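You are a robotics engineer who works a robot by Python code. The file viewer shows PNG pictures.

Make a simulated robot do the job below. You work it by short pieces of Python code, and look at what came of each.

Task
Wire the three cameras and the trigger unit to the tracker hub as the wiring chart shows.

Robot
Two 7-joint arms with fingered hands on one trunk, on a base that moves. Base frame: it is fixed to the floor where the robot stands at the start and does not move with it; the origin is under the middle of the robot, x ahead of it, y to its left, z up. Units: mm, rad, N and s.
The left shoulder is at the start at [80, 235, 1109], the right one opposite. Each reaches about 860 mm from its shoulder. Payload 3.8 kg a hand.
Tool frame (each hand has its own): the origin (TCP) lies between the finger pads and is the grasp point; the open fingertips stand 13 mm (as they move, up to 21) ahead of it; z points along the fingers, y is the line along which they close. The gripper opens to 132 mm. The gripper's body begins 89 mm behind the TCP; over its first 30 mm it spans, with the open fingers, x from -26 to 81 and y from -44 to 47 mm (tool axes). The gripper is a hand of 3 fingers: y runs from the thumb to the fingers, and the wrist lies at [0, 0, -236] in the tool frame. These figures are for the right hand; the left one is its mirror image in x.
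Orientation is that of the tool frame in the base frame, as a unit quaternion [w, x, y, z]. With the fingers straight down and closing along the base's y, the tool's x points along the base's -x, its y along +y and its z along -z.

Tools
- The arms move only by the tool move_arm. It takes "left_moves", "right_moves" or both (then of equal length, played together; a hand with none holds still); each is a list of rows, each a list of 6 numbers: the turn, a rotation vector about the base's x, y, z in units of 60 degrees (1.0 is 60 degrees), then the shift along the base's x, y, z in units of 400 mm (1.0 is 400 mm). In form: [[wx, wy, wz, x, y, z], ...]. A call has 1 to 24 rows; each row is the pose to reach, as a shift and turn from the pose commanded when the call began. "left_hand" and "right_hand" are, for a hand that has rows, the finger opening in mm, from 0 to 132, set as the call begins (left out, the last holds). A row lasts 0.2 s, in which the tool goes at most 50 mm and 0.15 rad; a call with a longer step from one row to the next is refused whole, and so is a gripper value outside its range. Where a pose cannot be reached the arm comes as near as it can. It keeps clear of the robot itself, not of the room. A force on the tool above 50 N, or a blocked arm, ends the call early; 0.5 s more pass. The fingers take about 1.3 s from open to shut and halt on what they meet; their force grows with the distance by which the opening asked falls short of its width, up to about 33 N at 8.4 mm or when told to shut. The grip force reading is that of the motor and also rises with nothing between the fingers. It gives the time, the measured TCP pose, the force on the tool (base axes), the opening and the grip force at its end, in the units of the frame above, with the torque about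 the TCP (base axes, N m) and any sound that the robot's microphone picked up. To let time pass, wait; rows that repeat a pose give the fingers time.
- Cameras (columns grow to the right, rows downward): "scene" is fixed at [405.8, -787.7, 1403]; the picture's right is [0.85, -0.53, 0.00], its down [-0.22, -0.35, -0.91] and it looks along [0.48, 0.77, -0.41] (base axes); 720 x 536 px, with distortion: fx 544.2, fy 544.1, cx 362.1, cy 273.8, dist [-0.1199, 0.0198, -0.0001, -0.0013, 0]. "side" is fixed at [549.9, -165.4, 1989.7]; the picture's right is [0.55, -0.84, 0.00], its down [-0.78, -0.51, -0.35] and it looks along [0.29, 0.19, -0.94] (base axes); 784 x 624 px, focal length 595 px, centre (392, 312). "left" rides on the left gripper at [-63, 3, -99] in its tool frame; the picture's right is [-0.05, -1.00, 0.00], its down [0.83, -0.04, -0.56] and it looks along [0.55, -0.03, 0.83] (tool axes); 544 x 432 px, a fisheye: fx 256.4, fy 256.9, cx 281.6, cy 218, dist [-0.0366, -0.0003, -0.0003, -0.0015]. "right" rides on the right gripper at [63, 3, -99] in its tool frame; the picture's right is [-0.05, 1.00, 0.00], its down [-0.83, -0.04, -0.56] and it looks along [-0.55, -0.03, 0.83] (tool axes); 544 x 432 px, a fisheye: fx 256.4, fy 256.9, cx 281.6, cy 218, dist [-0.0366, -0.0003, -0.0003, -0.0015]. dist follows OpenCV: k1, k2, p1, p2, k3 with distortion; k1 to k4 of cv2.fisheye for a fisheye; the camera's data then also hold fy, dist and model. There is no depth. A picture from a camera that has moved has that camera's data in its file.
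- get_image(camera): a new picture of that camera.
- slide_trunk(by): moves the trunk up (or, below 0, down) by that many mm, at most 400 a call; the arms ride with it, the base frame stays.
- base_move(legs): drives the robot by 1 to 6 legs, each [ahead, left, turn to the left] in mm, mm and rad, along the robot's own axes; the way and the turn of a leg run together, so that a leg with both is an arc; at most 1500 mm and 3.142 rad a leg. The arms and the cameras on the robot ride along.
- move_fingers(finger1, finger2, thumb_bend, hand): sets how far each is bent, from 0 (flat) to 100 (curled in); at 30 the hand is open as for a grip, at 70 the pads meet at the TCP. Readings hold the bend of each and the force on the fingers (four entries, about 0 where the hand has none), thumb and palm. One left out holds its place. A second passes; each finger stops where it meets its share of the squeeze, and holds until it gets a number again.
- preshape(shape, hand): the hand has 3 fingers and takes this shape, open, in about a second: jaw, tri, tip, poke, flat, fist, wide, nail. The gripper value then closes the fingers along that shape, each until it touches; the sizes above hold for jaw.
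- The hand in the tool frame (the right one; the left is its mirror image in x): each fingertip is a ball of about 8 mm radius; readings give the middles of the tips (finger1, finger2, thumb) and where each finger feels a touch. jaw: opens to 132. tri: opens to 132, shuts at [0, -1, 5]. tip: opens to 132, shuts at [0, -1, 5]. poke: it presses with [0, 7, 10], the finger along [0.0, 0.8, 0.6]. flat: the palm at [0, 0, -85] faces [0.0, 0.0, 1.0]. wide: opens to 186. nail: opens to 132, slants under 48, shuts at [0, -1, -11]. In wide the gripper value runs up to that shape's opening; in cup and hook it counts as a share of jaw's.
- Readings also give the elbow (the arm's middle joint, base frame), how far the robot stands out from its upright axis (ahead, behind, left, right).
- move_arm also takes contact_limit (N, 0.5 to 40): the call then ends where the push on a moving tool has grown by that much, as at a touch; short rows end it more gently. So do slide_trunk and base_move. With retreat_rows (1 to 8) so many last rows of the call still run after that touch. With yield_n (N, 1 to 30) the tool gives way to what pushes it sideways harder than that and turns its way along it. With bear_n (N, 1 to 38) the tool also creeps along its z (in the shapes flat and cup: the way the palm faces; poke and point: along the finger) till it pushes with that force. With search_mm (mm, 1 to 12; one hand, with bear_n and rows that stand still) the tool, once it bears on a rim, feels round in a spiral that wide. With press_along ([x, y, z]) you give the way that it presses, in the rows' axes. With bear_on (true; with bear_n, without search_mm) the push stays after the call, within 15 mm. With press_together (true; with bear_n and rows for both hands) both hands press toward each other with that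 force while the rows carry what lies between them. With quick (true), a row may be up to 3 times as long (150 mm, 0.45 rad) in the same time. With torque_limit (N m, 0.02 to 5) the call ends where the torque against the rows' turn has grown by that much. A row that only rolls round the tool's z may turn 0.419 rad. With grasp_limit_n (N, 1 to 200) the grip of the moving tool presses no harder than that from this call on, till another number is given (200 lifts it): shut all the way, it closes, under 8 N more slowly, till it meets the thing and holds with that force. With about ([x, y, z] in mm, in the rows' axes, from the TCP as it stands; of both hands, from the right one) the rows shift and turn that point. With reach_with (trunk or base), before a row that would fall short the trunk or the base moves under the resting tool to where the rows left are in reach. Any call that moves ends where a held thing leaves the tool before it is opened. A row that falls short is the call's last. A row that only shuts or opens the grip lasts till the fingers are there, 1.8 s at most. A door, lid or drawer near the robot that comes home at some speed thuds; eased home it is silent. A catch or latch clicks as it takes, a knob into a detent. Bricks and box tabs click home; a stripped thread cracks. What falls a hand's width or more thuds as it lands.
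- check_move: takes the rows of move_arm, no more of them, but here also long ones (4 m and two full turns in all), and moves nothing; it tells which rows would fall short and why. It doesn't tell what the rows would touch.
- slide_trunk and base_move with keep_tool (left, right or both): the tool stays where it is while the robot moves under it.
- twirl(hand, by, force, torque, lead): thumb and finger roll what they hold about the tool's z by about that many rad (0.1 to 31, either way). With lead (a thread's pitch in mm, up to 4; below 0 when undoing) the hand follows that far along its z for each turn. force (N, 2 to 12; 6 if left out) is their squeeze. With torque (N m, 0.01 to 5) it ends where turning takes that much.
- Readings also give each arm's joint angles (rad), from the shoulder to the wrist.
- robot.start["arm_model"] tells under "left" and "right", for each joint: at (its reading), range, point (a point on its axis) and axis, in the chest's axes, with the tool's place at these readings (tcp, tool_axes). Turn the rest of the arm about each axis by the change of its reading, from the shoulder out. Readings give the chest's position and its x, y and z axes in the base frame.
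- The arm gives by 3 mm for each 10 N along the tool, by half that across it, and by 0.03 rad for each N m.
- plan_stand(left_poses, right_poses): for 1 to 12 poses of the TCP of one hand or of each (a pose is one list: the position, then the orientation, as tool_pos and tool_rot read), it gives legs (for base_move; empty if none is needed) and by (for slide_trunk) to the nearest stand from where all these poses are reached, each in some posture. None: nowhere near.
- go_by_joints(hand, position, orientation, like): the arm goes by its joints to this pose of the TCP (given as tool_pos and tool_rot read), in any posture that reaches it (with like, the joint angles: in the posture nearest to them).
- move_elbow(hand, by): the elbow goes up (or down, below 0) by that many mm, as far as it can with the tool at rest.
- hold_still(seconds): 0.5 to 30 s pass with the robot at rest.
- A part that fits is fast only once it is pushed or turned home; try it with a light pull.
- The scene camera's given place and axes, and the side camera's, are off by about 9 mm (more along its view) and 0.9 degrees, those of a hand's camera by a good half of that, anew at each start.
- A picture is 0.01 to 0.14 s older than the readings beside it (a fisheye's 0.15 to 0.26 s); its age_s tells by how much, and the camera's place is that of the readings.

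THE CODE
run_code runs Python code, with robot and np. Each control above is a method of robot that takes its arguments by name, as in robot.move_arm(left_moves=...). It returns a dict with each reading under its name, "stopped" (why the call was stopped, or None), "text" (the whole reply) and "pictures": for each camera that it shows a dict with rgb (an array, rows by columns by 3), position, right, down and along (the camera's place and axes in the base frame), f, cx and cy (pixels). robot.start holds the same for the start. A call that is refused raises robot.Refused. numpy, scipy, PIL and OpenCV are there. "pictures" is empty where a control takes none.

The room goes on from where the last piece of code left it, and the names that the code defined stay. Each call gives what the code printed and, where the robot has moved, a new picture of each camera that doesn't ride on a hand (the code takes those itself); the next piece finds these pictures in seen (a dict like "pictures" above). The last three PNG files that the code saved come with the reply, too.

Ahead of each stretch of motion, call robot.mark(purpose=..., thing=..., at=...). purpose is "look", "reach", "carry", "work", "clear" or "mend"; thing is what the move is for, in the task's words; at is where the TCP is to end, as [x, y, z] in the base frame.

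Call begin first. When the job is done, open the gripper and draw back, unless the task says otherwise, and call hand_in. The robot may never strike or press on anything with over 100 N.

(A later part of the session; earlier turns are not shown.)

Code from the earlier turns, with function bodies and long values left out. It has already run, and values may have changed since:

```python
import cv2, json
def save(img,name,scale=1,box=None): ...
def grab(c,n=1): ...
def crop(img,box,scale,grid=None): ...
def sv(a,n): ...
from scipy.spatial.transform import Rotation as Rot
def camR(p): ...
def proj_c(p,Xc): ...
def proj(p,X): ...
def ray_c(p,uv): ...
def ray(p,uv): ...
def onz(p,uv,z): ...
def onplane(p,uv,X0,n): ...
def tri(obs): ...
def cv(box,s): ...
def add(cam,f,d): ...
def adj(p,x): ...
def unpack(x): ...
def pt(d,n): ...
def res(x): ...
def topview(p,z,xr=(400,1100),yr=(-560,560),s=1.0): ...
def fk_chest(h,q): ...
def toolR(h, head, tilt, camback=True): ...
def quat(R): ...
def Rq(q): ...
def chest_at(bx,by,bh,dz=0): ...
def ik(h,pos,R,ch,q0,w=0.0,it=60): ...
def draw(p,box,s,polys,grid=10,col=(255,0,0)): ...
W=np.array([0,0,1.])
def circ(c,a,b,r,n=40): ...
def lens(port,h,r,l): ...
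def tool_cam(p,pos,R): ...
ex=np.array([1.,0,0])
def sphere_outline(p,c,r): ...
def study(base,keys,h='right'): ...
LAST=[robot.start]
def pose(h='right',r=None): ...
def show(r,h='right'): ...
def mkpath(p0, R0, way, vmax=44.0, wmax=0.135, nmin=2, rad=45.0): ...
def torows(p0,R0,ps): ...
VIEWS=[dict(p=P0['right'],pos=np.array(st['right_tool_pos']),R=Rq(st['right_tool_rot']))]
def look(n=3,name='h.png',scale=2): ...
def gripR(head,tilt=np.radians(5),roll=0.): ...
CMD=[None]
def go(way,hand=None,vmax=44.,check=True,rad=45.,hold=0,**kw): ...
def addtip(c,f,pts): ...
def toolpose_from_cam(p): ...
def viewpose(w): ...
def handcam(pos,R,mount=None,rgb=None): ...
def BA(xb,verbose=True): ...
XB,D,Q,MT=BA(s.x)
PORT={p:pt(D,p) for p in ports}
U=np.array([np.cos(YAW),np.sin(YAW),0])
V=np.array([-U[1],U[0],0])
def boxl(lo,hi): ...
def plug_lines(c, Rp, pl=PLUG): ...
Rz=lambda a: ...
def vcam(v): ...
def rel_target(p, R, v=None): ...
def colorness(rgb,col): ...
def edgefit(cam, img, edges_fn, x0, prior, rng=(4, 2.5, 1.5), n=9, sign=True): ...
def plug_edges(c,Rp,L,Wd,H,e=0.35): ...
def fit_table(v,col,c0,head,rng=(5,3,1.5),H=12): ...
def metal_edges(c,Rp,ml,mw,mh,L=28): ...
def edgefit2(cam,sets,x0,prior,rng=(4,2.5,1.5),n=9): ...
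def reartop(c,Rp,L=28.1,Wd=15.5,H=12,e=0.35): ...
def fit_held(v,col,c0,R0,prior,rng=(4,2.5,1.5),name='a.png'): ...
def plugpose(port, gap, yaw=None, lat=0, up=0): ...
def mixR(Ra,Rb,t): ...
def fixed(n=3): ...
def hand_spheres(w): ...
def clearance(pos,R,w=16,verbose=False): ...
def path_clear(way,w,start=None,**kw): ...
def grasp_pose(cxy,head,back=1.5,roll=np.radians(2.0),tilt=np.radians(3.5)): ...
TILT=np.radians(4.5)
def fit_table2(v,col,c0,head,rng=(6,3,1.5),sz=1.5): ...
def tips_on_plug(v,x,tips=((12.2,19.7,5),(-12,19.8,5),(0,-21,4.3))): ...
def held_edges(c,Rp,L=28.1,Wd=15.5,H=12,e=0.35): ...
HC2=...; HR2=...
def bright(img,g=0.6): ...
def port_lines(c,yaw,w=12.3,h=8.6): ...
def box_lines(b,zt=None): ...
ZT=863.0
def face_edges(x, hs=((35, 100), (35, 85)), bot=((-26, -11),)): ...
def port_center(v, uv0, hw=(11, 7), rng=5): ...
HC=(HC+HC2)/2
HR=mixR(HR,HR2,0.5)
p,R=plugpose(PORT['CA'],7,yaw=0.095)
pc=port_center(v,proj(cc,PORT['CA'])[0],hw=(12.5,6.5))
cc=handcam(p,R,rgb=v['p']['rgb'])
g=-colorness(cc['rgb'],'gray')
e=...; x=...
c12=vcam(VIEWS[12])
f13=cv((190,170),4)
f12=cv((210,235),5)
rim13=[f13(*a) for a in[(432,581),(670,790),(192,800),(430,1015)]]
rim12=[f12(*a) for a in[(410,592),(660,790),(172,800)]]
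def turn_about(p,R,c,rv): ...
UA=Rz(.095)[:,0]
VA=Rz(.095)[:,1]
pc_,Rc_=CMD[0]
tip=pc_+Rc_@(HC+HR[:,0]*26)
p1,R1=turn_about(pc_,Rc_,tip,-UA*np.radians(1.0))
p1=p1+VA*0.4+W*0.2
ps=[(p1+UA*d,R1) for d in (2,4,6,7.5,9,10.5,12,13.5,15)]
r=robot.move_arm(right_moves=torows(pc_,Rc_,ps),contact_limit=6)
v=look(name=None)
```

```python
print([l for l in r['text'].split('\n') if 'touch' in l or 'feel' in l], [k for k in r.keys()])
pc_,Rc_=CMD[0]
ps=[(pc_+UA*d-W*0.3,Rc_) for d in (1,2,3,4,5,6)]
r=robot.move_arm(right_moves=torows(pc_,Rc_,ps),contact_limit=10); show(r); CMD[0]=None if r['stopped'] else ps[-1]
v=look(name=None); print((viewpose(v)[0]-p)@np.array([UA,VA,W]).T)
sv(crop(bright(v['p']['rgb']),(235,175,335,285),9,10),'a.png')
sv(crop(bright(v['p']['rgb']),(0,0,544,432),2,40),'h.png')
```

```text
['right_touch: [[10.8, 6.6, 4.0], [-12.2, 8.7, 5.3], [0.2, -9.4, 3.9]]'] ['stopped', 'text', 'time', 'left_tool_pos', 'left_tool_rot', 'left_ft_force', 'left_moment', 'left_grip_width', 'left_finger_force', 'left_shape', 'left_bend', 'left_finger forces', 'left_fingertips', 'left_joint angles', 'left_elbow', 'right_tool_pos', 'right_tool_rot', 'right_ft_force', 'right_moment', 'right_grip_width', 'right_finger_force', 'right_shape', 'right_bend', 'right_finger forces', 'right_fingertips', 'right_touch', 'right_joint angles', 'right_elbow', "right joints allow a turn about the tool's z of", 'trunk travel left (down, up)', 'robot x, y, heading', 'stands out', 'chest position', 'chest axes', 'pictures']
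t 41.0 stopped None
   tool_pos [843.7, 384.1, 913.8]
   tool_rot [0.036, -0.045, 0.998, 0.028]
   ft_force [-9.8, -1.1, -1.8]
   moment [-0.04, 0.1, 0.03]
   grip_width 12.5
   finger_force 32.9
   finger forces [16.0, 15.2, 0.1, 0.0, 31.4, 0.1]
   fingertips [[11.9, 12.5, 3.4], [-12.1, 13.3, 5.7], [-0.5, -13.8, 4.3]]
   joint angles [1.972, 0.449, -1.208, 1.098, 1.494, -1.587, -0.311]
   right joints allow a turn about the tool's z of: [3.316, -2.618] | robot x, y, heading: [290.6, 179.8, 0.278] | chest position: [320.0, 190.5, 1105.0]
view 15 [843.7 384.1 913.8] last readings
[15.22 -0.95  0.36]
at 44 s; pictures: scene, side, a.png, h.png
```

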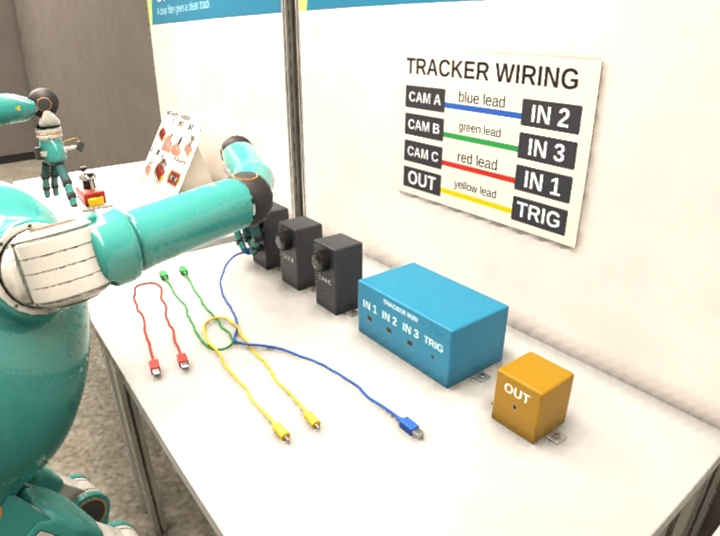

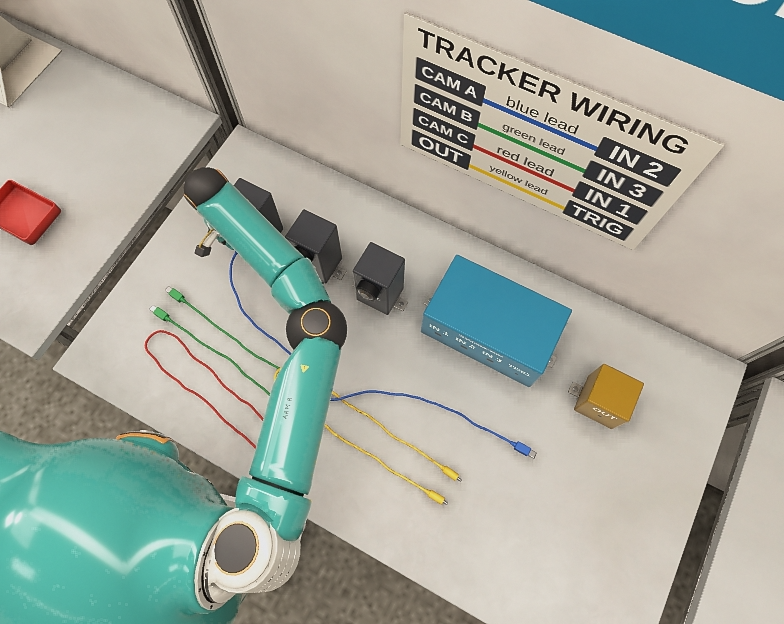

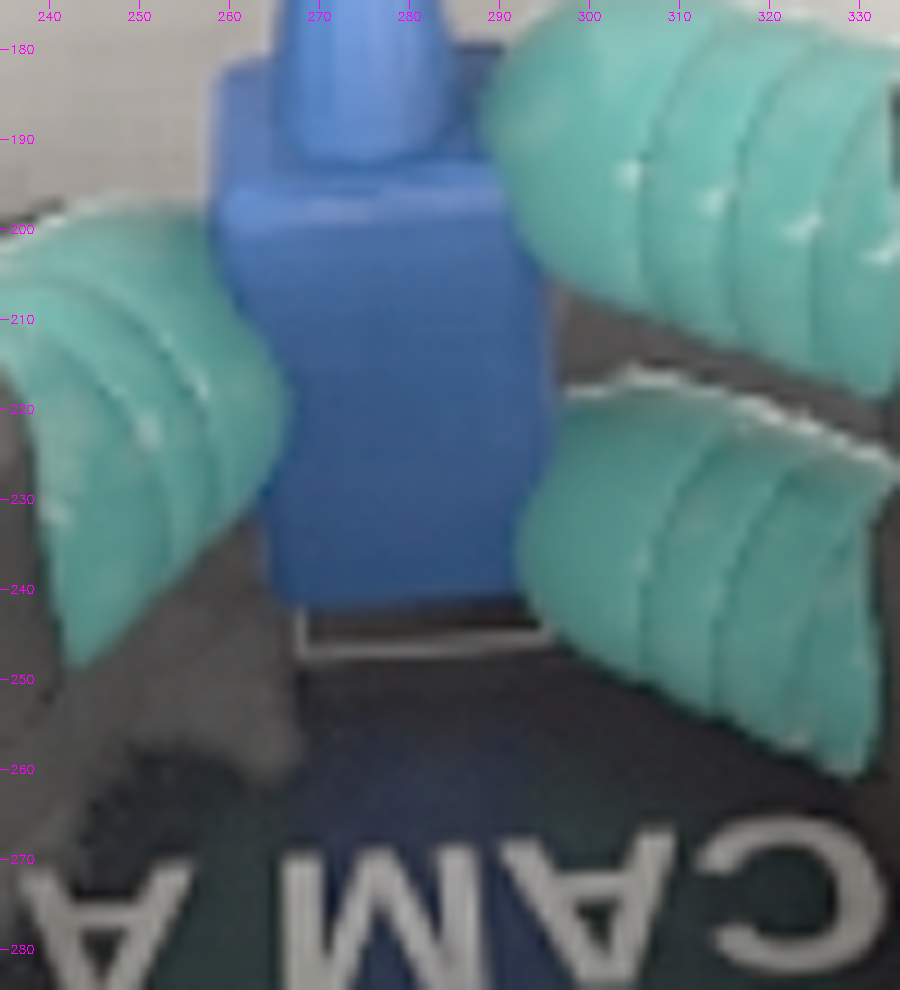

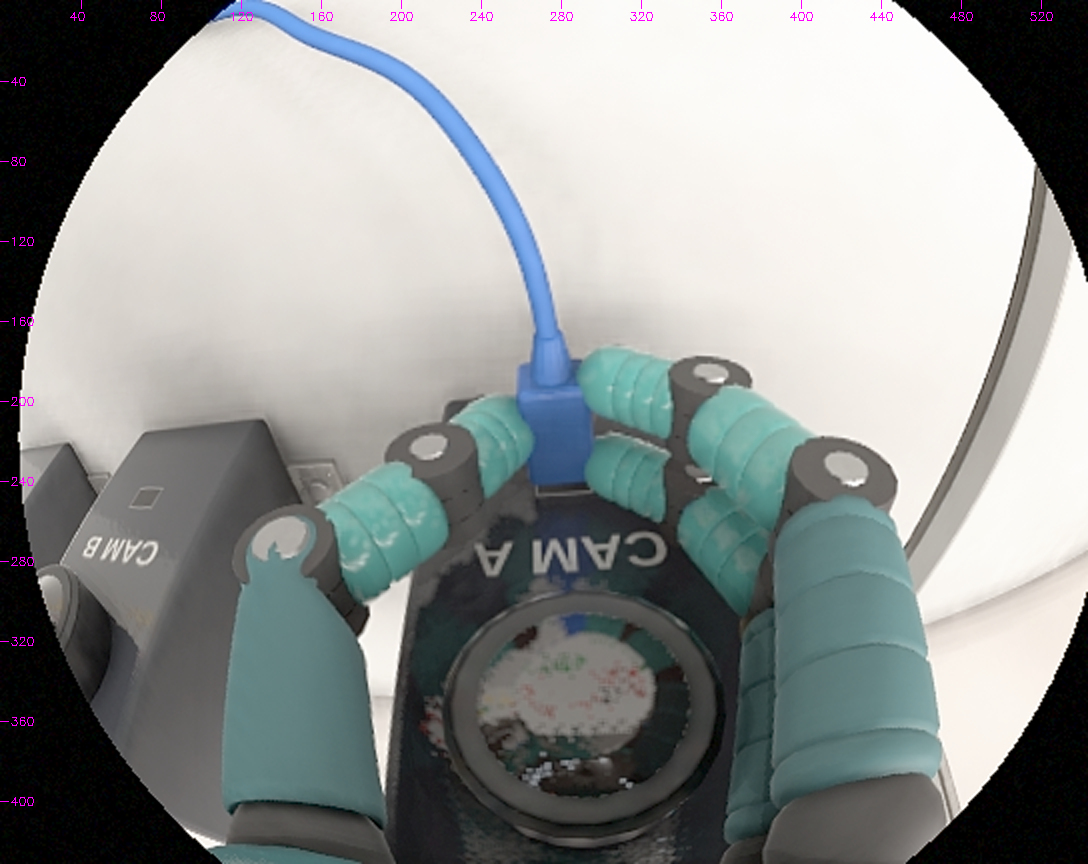

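```python
def show(r,h='right'):
    LAST[0]=r
    print('t',r['time'],'stopped',r['stopped'])
    print('  ',' | '.join(f"{k} {r.get(h+'_'+k)}" for k in ['tool_pos','tool_rot','ft_force','moment','grip_width','finger_force','finger forces','fingertips','touch']))
    ex=[l for l in r['text'].split('\n') if not l.startswith(('left_','right_','time','chest','stands out','trunk travel','right joints','robot x'))]
    if ex: print('  ',' | '.join(ex))
print(r['right_touch'])
pc_,Rc_=CMD[0]
ps=[(pc_+UA*d-W*0.3,Rc_) for d in (1,2,3,4,5)]
r=robot.move_arm(right_moves=torows(pc_,Rc_,ps),contact_limit=10); show(r); CMD[0]=None if r['stopped'] else ps[-1]
v=look(name=None); print((viewpose(v)[0]-p)@np.array([UA,VA,W]).T)
sv(crop(bright(v['p']['rgb']),(235,175,335,285),9,10),'a.png')
```

```text
[[11.3, 6.3, 4.2], [-11.5, 7.9, 4.4], [0.0, -9.6, 3.7]]
t 45.1 stopped None
   tool_pos [845.5, 385.0, 913.6] | tool_rot [0.035, -0.047, 0.998, 0.027] | ft_force [-14.1, -2.1, 0.0] | moment [-0.03, 0.08, 0.01] | grip_width 12.6 | finger_force 32.9 | finger forces [15.7, 15.9, 0.0, 0.0, 32.3, 0.0] | fingertips [[11.9, 12.5, 3.4], [-12.1, 13.3, 5.7], [-0.5, -13.8, 4.3]] | touch [[11.4, 6.8, 3.5], [-12.7, 8.2, 3.8], [0.5, -9.5, 3.8]]
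view 16 [845.5 385.  913.6] last readings
[17.19  0.    0.33]
at 48 s; pictures: scene, side, a.png
```

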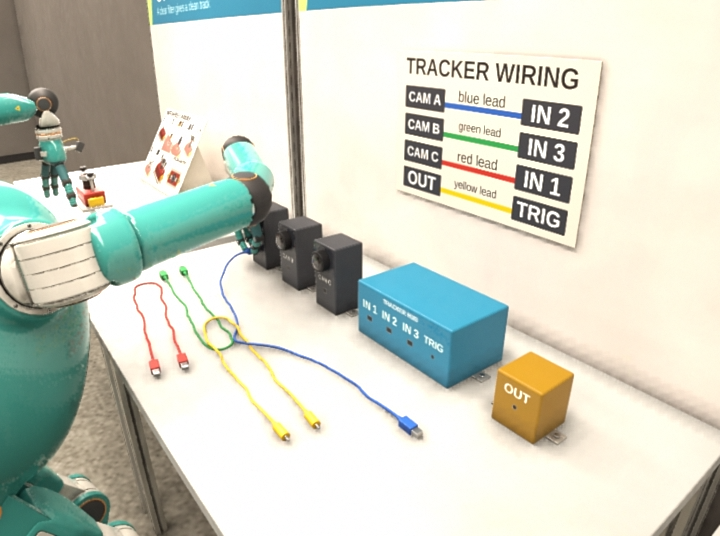

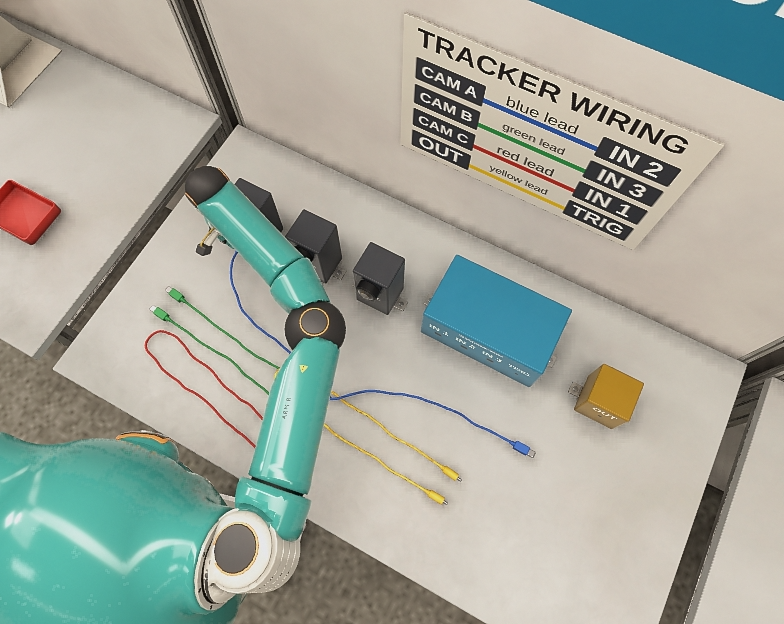

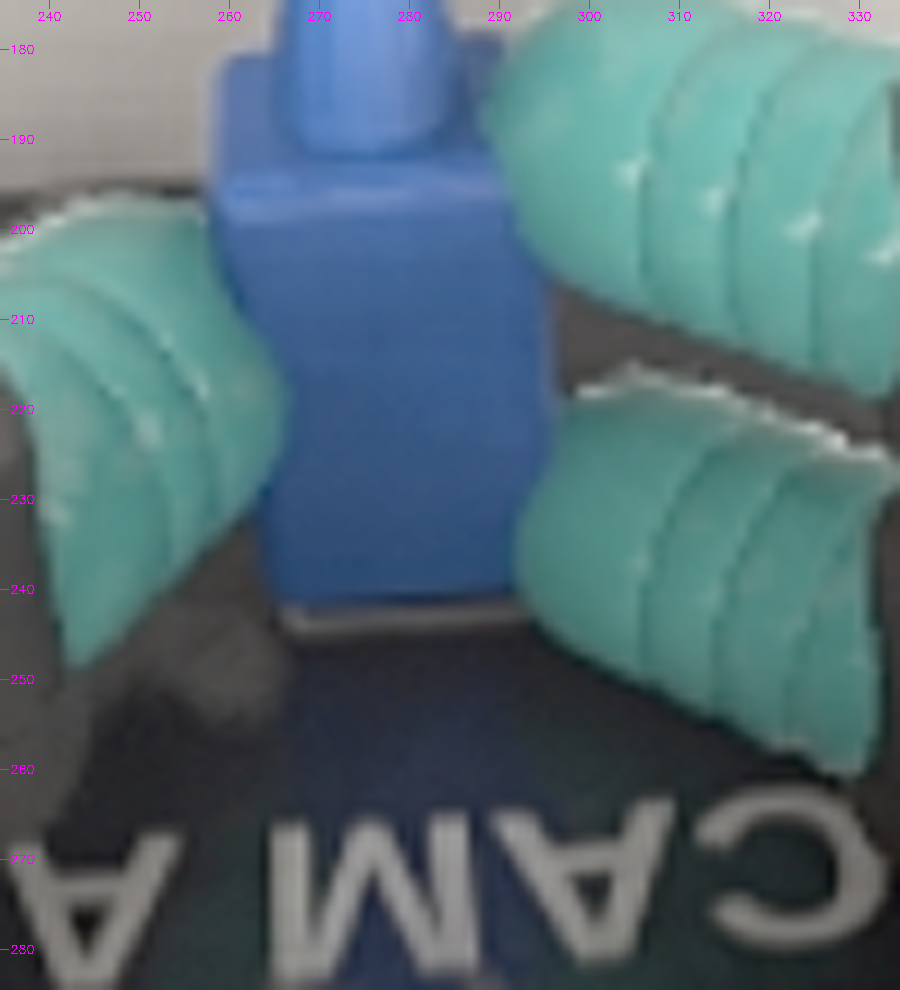

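```python
pc_,Rc_=CMD[0]
ps=[(pc_+UA*d,Rc_) for d in (1,2,3,4,5)]
r=robot.move_arm(right_moves=torows(pc_,Rc_,ps),contact_limit=9); show(r)
i1=robot.get_image(camera='right')['pictures']['right']
back=-r['right_ft_force'][0]*0.36
r=robot.move_arm(right_moves=torows(pc_,Rc_,[(pc_-UA*back*t,Rc_) for t in(.5,1,1)])); show(r); CMD[0]=None
v=look(name=None); print((viewpose(v)[0]-p)@np.array([UA,VA,W]).T)
sv(np.hstack([crop(bright(im),(245,175,315,285),9,10) for im in(i1['rgb'],v['p']['rgb'])]),'a.png')
```

```text
t 50.8 stopped stopped in row 5 (right hand): the force on the tool changed by as much as was asked; the commanded pose now lies on the row's line, as far along as the tool got
   tool_pos [847.7, 384.7, 913.5] | tool_rot [0.035, -0.048, 0.998, 0.027] | ft_force [-6.2, -1.5, -0.8] | moment [0.05, -0.06, 0.13] | grip_width 12.7 | finger_force 33.0 | finger forces [15.9, 22.8, 0.0, 0.1, 33.6, 0.1] | fingertips [[11.9, 12.5, 3.4], [-12.2, 12.8, 3.6], [0.0, -13.6, 3.0]] | touch [[11.3, 7.9, 4.7], [-12.0, 8.4, 4.3], [0.1, -8.0, 5.0]]
   stopped in row 5 (right hand): the force on the tool changed by as much as was asked; the commanded pose now lies on the row's line, as far along as the tool got
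t 52.4 stopped None
   tool_pos [847.6, 384.2, 913.4] | tool_rot [0.04, -0.045, 0.998, 0.028] | ft_force [-1.5, 2.3, -0.1] | moment [0.04, -0.03, 0.13] | grip_width 12.7 | finger_force 33.1 | finger forces [16.5, 21.7, 0.0, 0.0, 32.1, 0.0] | fingertips [[12.1, 12.4, 4.3], [-11.5, 13.2, 4.5], [0.0, -13.6, 3.0]] | touch [[11.3, 8.4, 4.1], [-11.6, 8.9, 3.9], [-0.2, -6.9, 3.6]]
view 17 [847.6 384.2 913.4] last readings
[18.7  -0.52 -0.03]
at 53 s; pictures: scene, side, a.png
```

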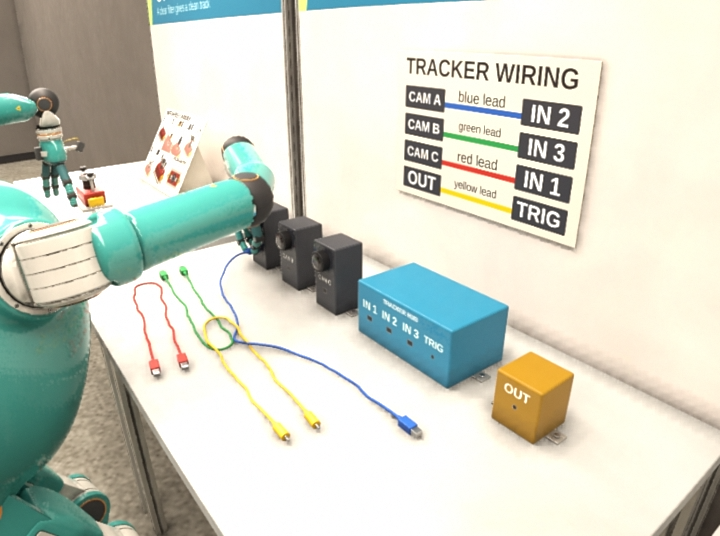

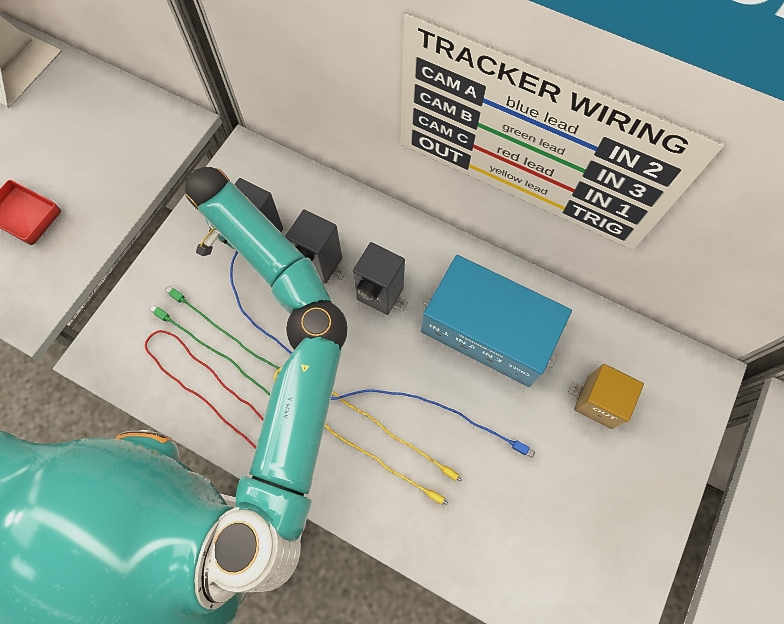

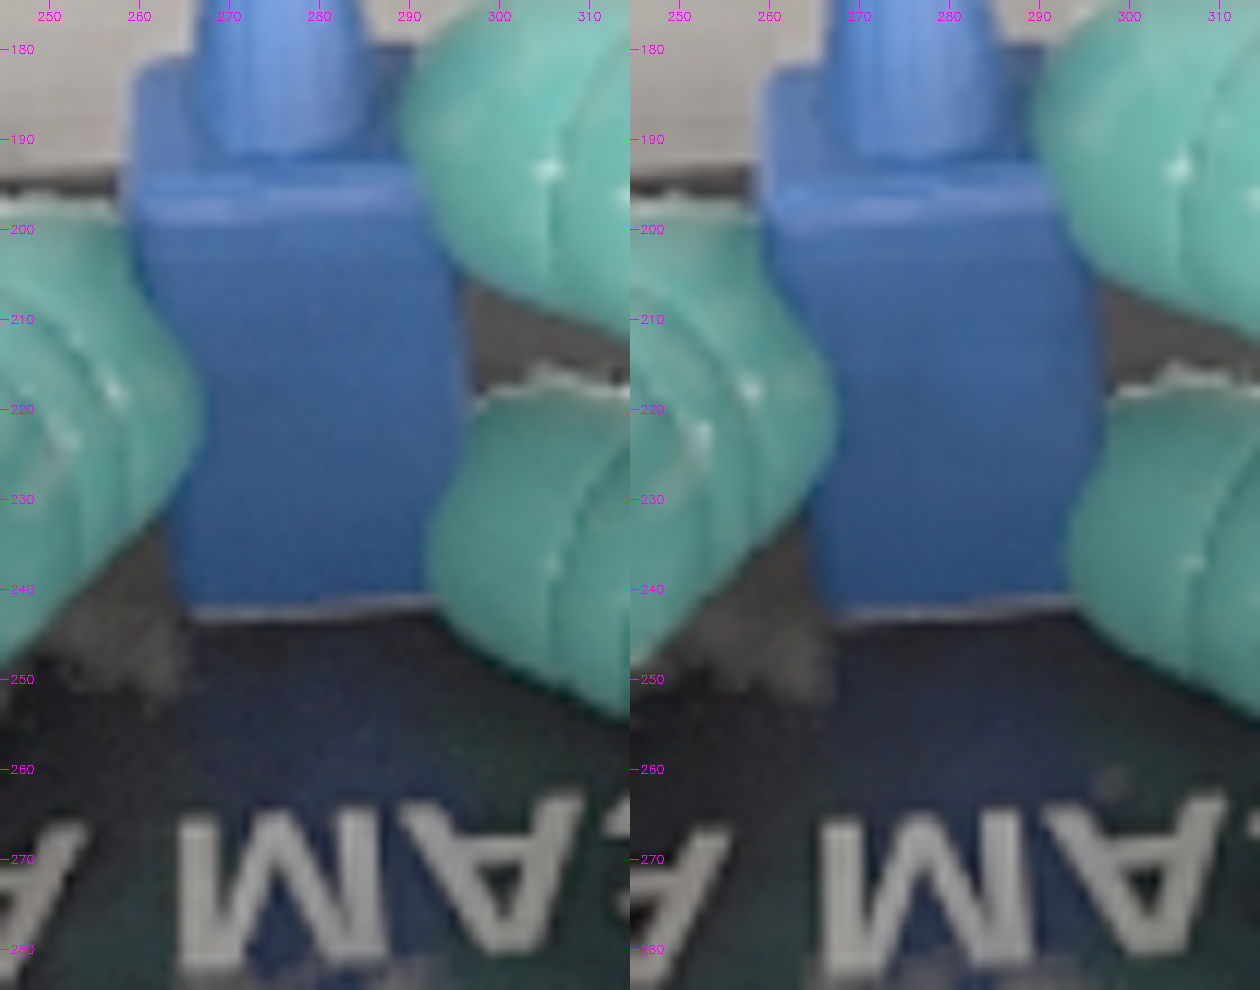

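```python
pc_,Rc_=pose()
r=robot.move_arm(right_moves=torows(pc_,Rc_,[(pc_-UA*d,Rc_) for d in(1,2,2,2)])); show(r)
i1=robot.get_image(camera='right')['pictures']['right']
robot.mark(purpose='clear',thing='blue lead in CAM A',at=list(map(float,pc_-UA*2)))
r=robot.move_arm(right_moves=[[0]*6]*2,right_hand=24); show(r); CMD[0]=None
v=look(name=None)
sv(np.hstack([crop(bright(im),(245,175,315,285),9,10) for im in(i1['rgb'],v['p']['rgb'])]),'a.png')
```

```text
t 54.3 stopped None
   tool_pos [846.5, 384.7, 912.5] | tool_rot [0.04, -0.043, 0.998, 0.029] | ft_force [2.2, 2.1, -0.6] | moment [-0.02, -0.04, 0.12] | grip_width 12.6 | finger_force 33.0 | finger forces [16.4, 20.7, 0.0, 0.0, 31.6, 0.1] | fingertips [[12.1, 12.4, 4.3], [-11.5, 13.2, 4.5], [0.0, -13.6, 3.0]] | touch [[10.8, 8.1, 4.6], [-12.3, 9.5, 4.1], [-0.2, -8.2, 4.3]]
t 55.7 stopped None
   tool_pos [846.1, 383.5, 913.0] | tool_rot [0.038, -0.043, 0.998, 0.028] | ft_force [0.1, 0.1, 0.3] | moment [-0.04, 0.02, 0.02] | grip_width 21.4 | finger_force 0.0 | finger forces [0.0, 0.3, 0.0, 0.0, 0.0, 0.0] | fingertips [[11.7, 17.1, 4.8], [-11.8, 18.5, 5.1], [-0.2, -18.2, 3.5]] | touch None
view 18 [846.1 383.5 913. ] last readings
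at 56 s; pictures: scene, side, a.png
```

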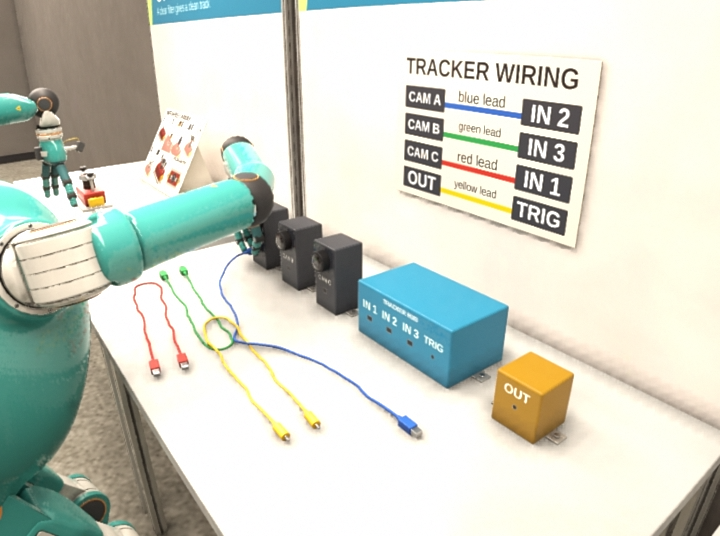

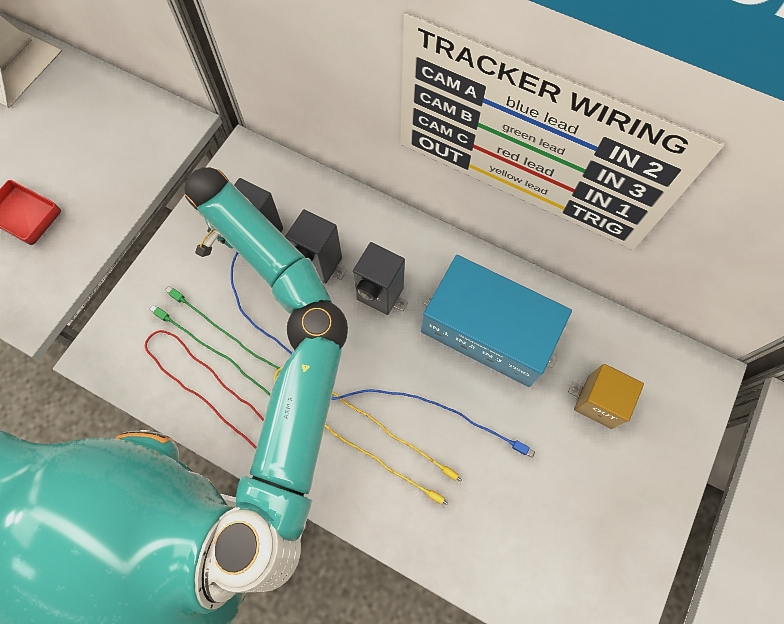

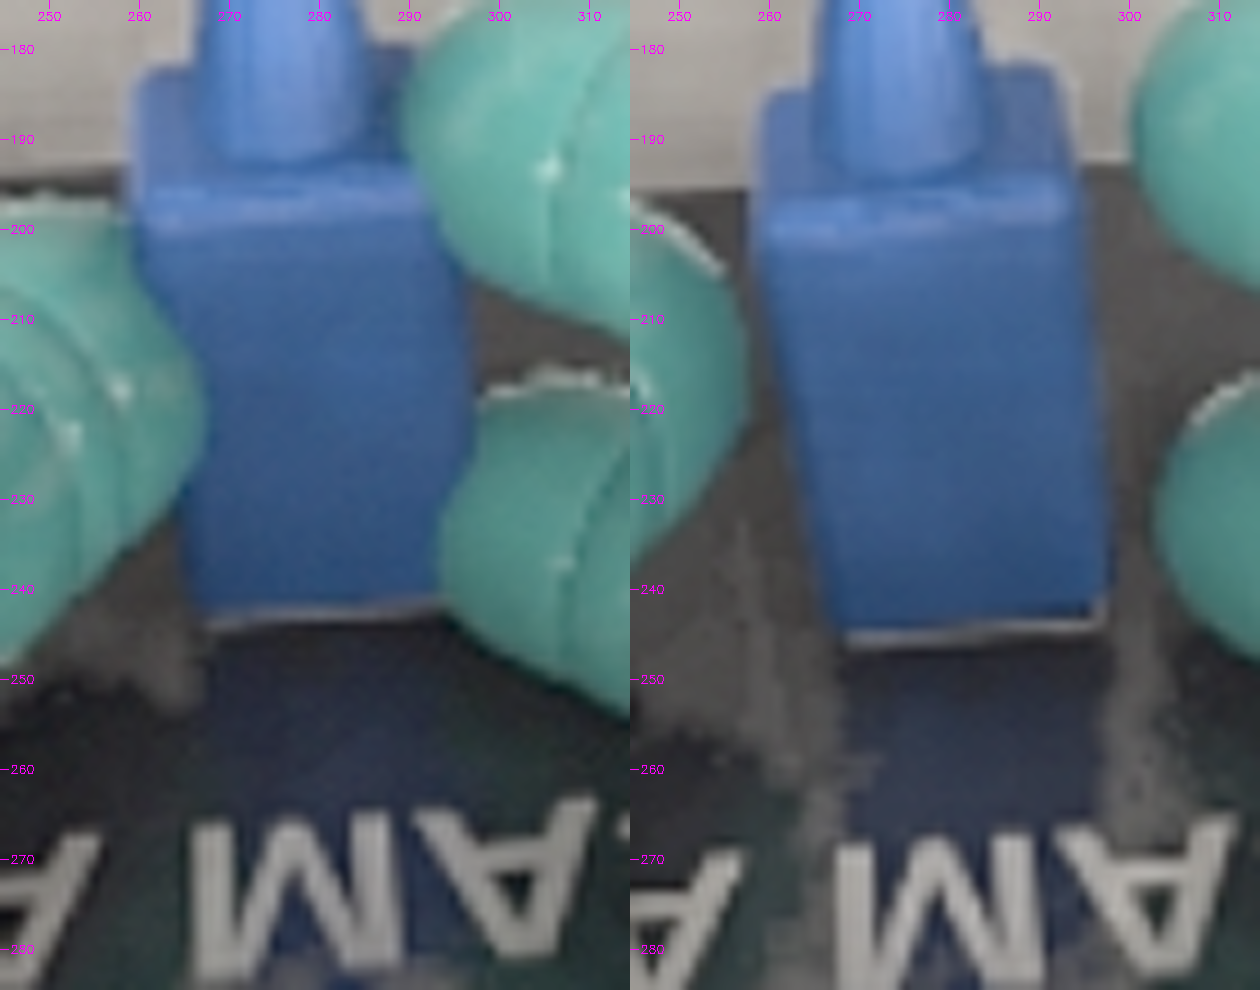

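```python
pc_,Rc_=pose()
robot.mark(purpose='work',thing='press the blue plug home in CAM A',at=list(map(float,pc_)))
r=robot.move_arm(right_moves=torows(pc_,Rc_,[(pc_-UA*d,Rc_) for d in(2,3.5)])); show(r)
r=robot.move_arm(right_moves=[[0]*6]*3,right_hand=0); show(r)
i0=robot.get_image(camera='right')['pictures']['right']
r=robot.move_arm(right_moves=torows(pc_,Rc_,[(pc_+UA*d,Rc_) for d in(2,4,6,7,8,9,9)])); show(r)
i1=robot.get_image(camera='right')['pictures']['right']
r=robot.move_arm(right_moves=torows(pc_,Rc_,[(pc_-UA*d,Rc_) for d in(3,6,8,8)])); show(r)
v=look(name=None)
sv(np.hstack([crop(bright(im),(252,175,308,285),8,10) for im in(i0['rgb'],i1['rgb'],v['p']['rgb'])]),'a.png')
```

```text
t 56.6 stopped None
   tool_pos [842.3, 382.9, 913.7] | tool_rot [0.038, -0.043, 0.998, 0.028] | ft_force [0.3, 0.8, -0.6] | moment [0.0, 0.01, 0.03] | grip_width 24.3 | finger_force 0.1 | finger forces [0.1, 0.0, 0.0, 0.0, 0.0, 0.0] | fingertips [[11.4, 19.0, 4.8], [-11.8, 18.5, 5.1], [-0.2, -20.7, 4.5]] | touch None
t 58.1 stopped None
   tool_pos [840.7, 384.0, 912.7] | tool_rot [0.037, -0.043, 0.998, 0.029] | ft_force [-2.4, 0.6, -0.3] | moment [0.04, 0.0, 0.01] | grip_width 11.3 | finger_force 33.2 | finger forces [14.4, 15.2, 0.0, 0.0, 27.0, 0.0] | fingertips [[12.7, 9.1, 4.8], [-12.1, 13.9, 5.7], [0.1, -12.3, 2.8]] | touch [[9.0, 7.6, 5.0], [-11.1, 9.2, 5.2], [0.0, -7.4, 3.2]]
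t 59.6 stopped None
   tool_pos [843.5, 384.1, 913.0] | tool_rot [0.032, -0.045, 0.998, 0.027] | ft_force [-14.6, -3.0, -0.6] | moment [0.02, 0.12, 0.0] | grip_width 11.1 | finger_force 33.1 | finger forces [20.5, 15.4, 0.1, 0.0, 31.0, 0.0] | fingertips [[12.7, 9.1, 4.8], [-12.1, 13.9, 5.7], [0.1, -12.3, 2.8]] | touch [[8.6, 6.7, 7.3], [-10.7, 8.7, 4.8], [0.5, -7.2, 3.7]]
   heard: snap
t 60.5 stopped None
   tool_pos [843.2, 383.8, 913.1] | tool_rot [0.037, -0.043, 0.998, 0.028] | ft_force [-5.2, -0.6, -0.8] | moment [0.04, 0.01, 0.06] | grip_width 11.0 | finger_force 32.5 | finger forces [15.4, 15.8, 0.0, 0.1, 29.3, 0.0] | fingertips [[12.7, 9.1, 4.8], [-12.1, 13.9, 5.7], [0.1, -12.3, 2.8]] | touch [[8.5, 6.5, 5.9], [-11.2, 8.8, 5.4], [-0.3, -6.5, 2.3]]
view 19 [843.2 383.8 913.1] last readings
at 61 s; pictures: scene, side, a.png
```

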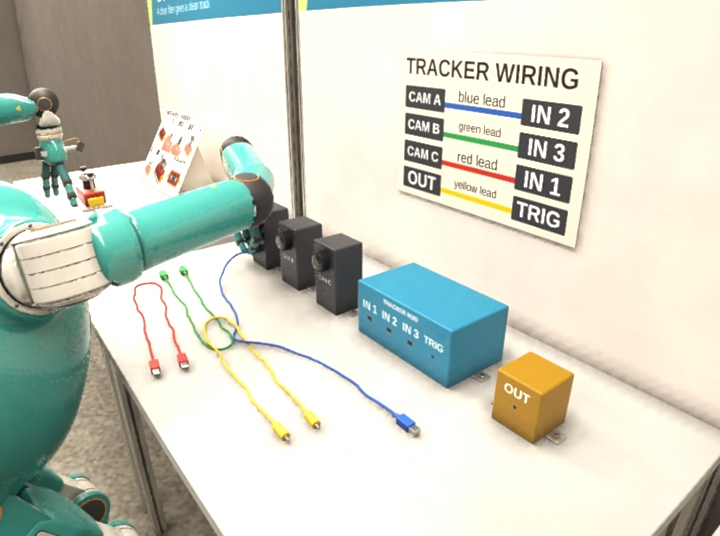

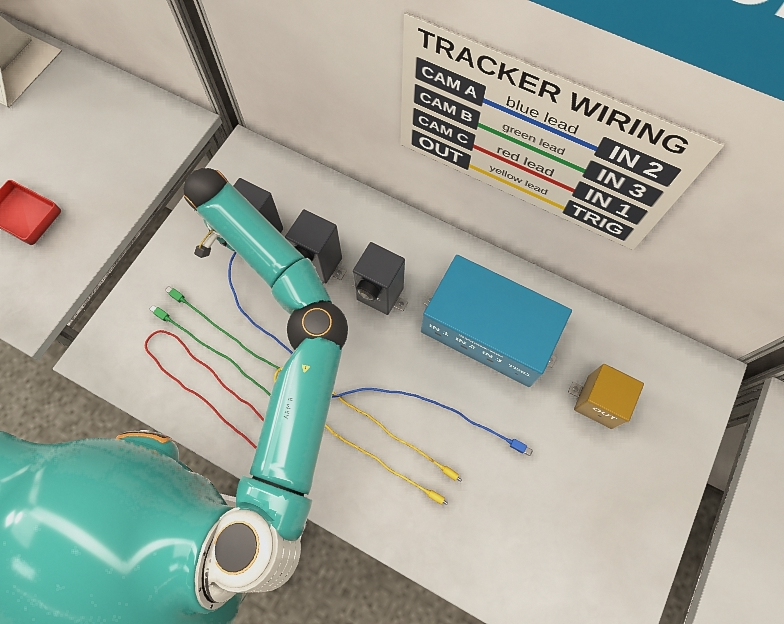

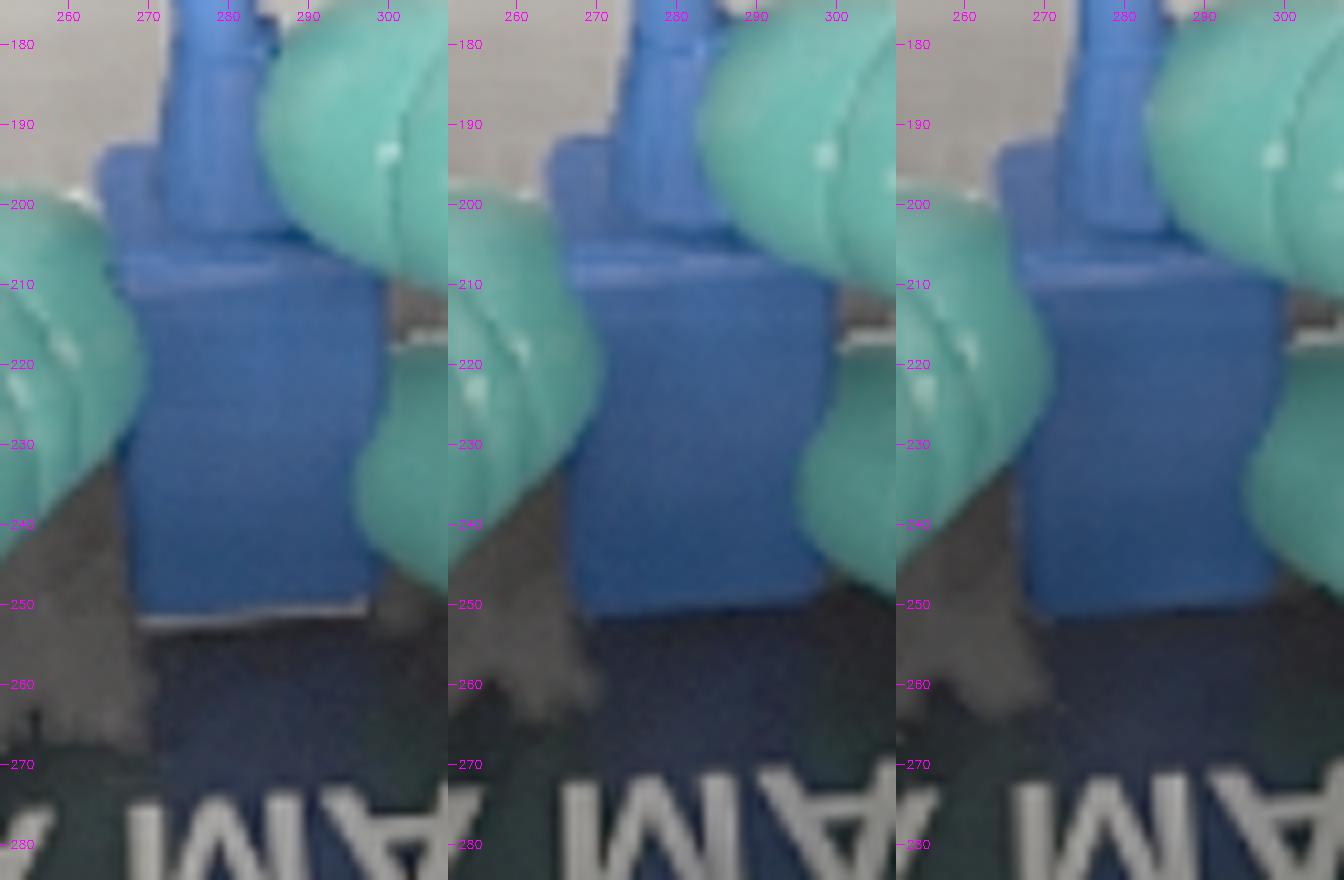

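```python
fixed(2)
sv(topview(Q['side'],873,xr=(600,900),yr=(-340,200),s=2.5),'a.png')
def plug_side(col,xy,z=873,r=26,cam='side'):
    # housing's middle and axis from the fixed top camera
    a=topview(Q[cam],z,xr=(xy[0]-r,xy[0]+r),yr=(xy[1]-r,xy[1]+r),s=2.4); g=colorness(a,col); m=(g>0.5*np.percentile(g,97)).astype(np.uint8)
    m=cv2.morphologyEx(m,cv2.MORPH_OPEN,cv2.getStructuringElement(cv2.MORPH_ELLIPSE,(23,23)))
    n,lab,stt,cen=cv2.connectedComponentsWithStats(m); k=1+np.argmin(np.linalg.norm(cen[1:]-r*2.4,axis=1))
    i,j=np.nonzero(lab==k); X=np.c_[xy[0]+r-i/2.4,xy[1]+r-j/2.4]; w_,e_=np.linalg.eigh(np.cov(X.T))
    return X.mean(0),np.arctan2(e_[1,1],e_[0,1]),np.sqrt(12*w_)
b=onz(Q['side'],(518,446),873); print(b,plug_side('blue',b))
```

```text
[ 805.64 -286.12  873.  ] (array([ 806.35, -284.72]), np.float64(1.6534129304654193), array([15.96, 29.26]))
at 61 s; pictures: a.png
```

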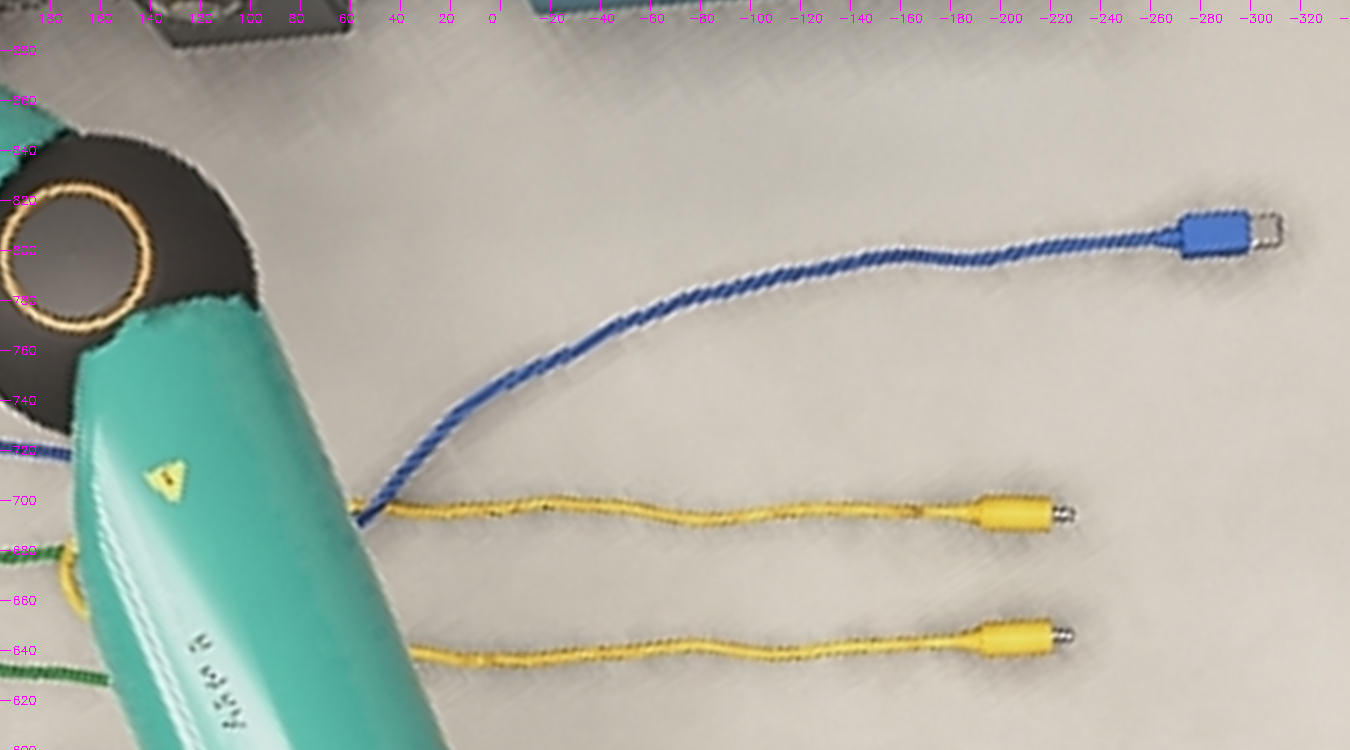

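```python
pc_,Rc_=pose()
r=robot.move_arm(right_moves=torows(pc_,Rc_,[(pc_-UA*d,Rc_) for d in(2.5,5,5)])); show(r)
i1=robot.get_image(camera='right')['pictures']['right']
robot.mark(purpose='clear',thing='blue lead in CAM A',at=list(map(float,pc_-UA*60+W*45)))
r=robot.move_arm(right_moves=[[0]*6]*2,right_hand=24); show(r); CMD[0]=None
i2=robot.get_image(camera='right')['pictures']['right']
p0,Rs=pose()
pg,Rg=grasp_pose([806.4,-285],-1.49,back=2.7,tilt=TILT,roll=np.radians(1))
way=[(p0-UA*22+W*16,Rs),(p0-UA*62+W*45-VA*30,Rs),(np.array([790,-190,945.]),mixR(Rs,Rg,.9)),(pg+W*22,Rg)]
print(path_clear(way,24,rad=40,vmax=46))
robot.mark(purpose='reach',thing='blue lead, second plug',at=list(map(float,pg)))
r=go(way,rad=40,vmax=46,hold=1)
v=look(name=None)
x,e=fit_table2(v,'blue',[806.4,-285],-1.49,rng=(9,4,2)); print(x,e)
sv(draw(vcam(v),(170,110,400,280),5,plug_lines(np.r_[x[:2],ZT+6+x[3]],Rz(x[2])),20),'a.png')
sv(np.hstack([crop(bright(im),(252,175,308,285),8,10) for im in(i1['rgb'],i2['rgb'])]),'b.png')
```

```text
t 61.2 stopped None
   tool_pos [841.3, 383.6, 912.6] | tool_rot [0.039, -0.041, 0.998, 0.029] | ft_force [7.1, 1.6, -0.2] | moment [0.08, 0.01, 0.06] | grip_width 10.6 | finger_force 32.4 | finger forces [12.9, 16.4, 0.0, 0.0, 28.2, 0.0] | fingertips [[12.7, 9.1, 4.8], [-12.1, 13.9, 5.7], [0.1, -12.3, 2.8]] | touch [[9.9, 5.8, 5.7], [-11.4, 8.5, 5.2], [-0.4, -5.6, 3.4]]
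t 63.4 stopped None
   tool_pos [841.6, 383.5, 912.5] | tool_rot [0.039, -0.041, 0.998, 0.029] | ft_force [0.2, -0.6, 0.0] | moment [0.01, -0.01, 0.02] | grip_width 25.3 | finger_force 0.1 | finger forces [0.0, 0.0, 0.0, 0.0, 0.0, 0.1] | fingertips [[13.1, 21.2, 4.7], [-12.0, 21.0, 5.0], [-0.4, -21.2, 4.5]] | touch None
(('Alens', (np.float64(0.1), [-12.0, 38.0, -65.0])), [837.0, 383.0, 916.0])
t 67.3 stopped None
   tool_pos [801.7, -283.8, 900.4] | tool_rot [0.033, 0.677, 0.734, -0.022] | ft_force [-0.1, 0.3, -0.4] | moment [0.02, 0.0, 0.0] | grip_width 25.0 | finger_force 0.0 | finger forces [0.0, 0.2, 0.0, 0.0, 0.0, 0.0] | fingertips [[11.5, 19.9, 5.2], [-12.0, 21.0, 5.0], [-0.4, -21.2, 4.5]] | touch None
view 20 [ 801.7 -283.8  900.4] last readings
[ 808.39 -291.88   -1.51   -3.93] 0.34675131516163604
at 67 s; pictures: scene, side, a.png, b.png
```

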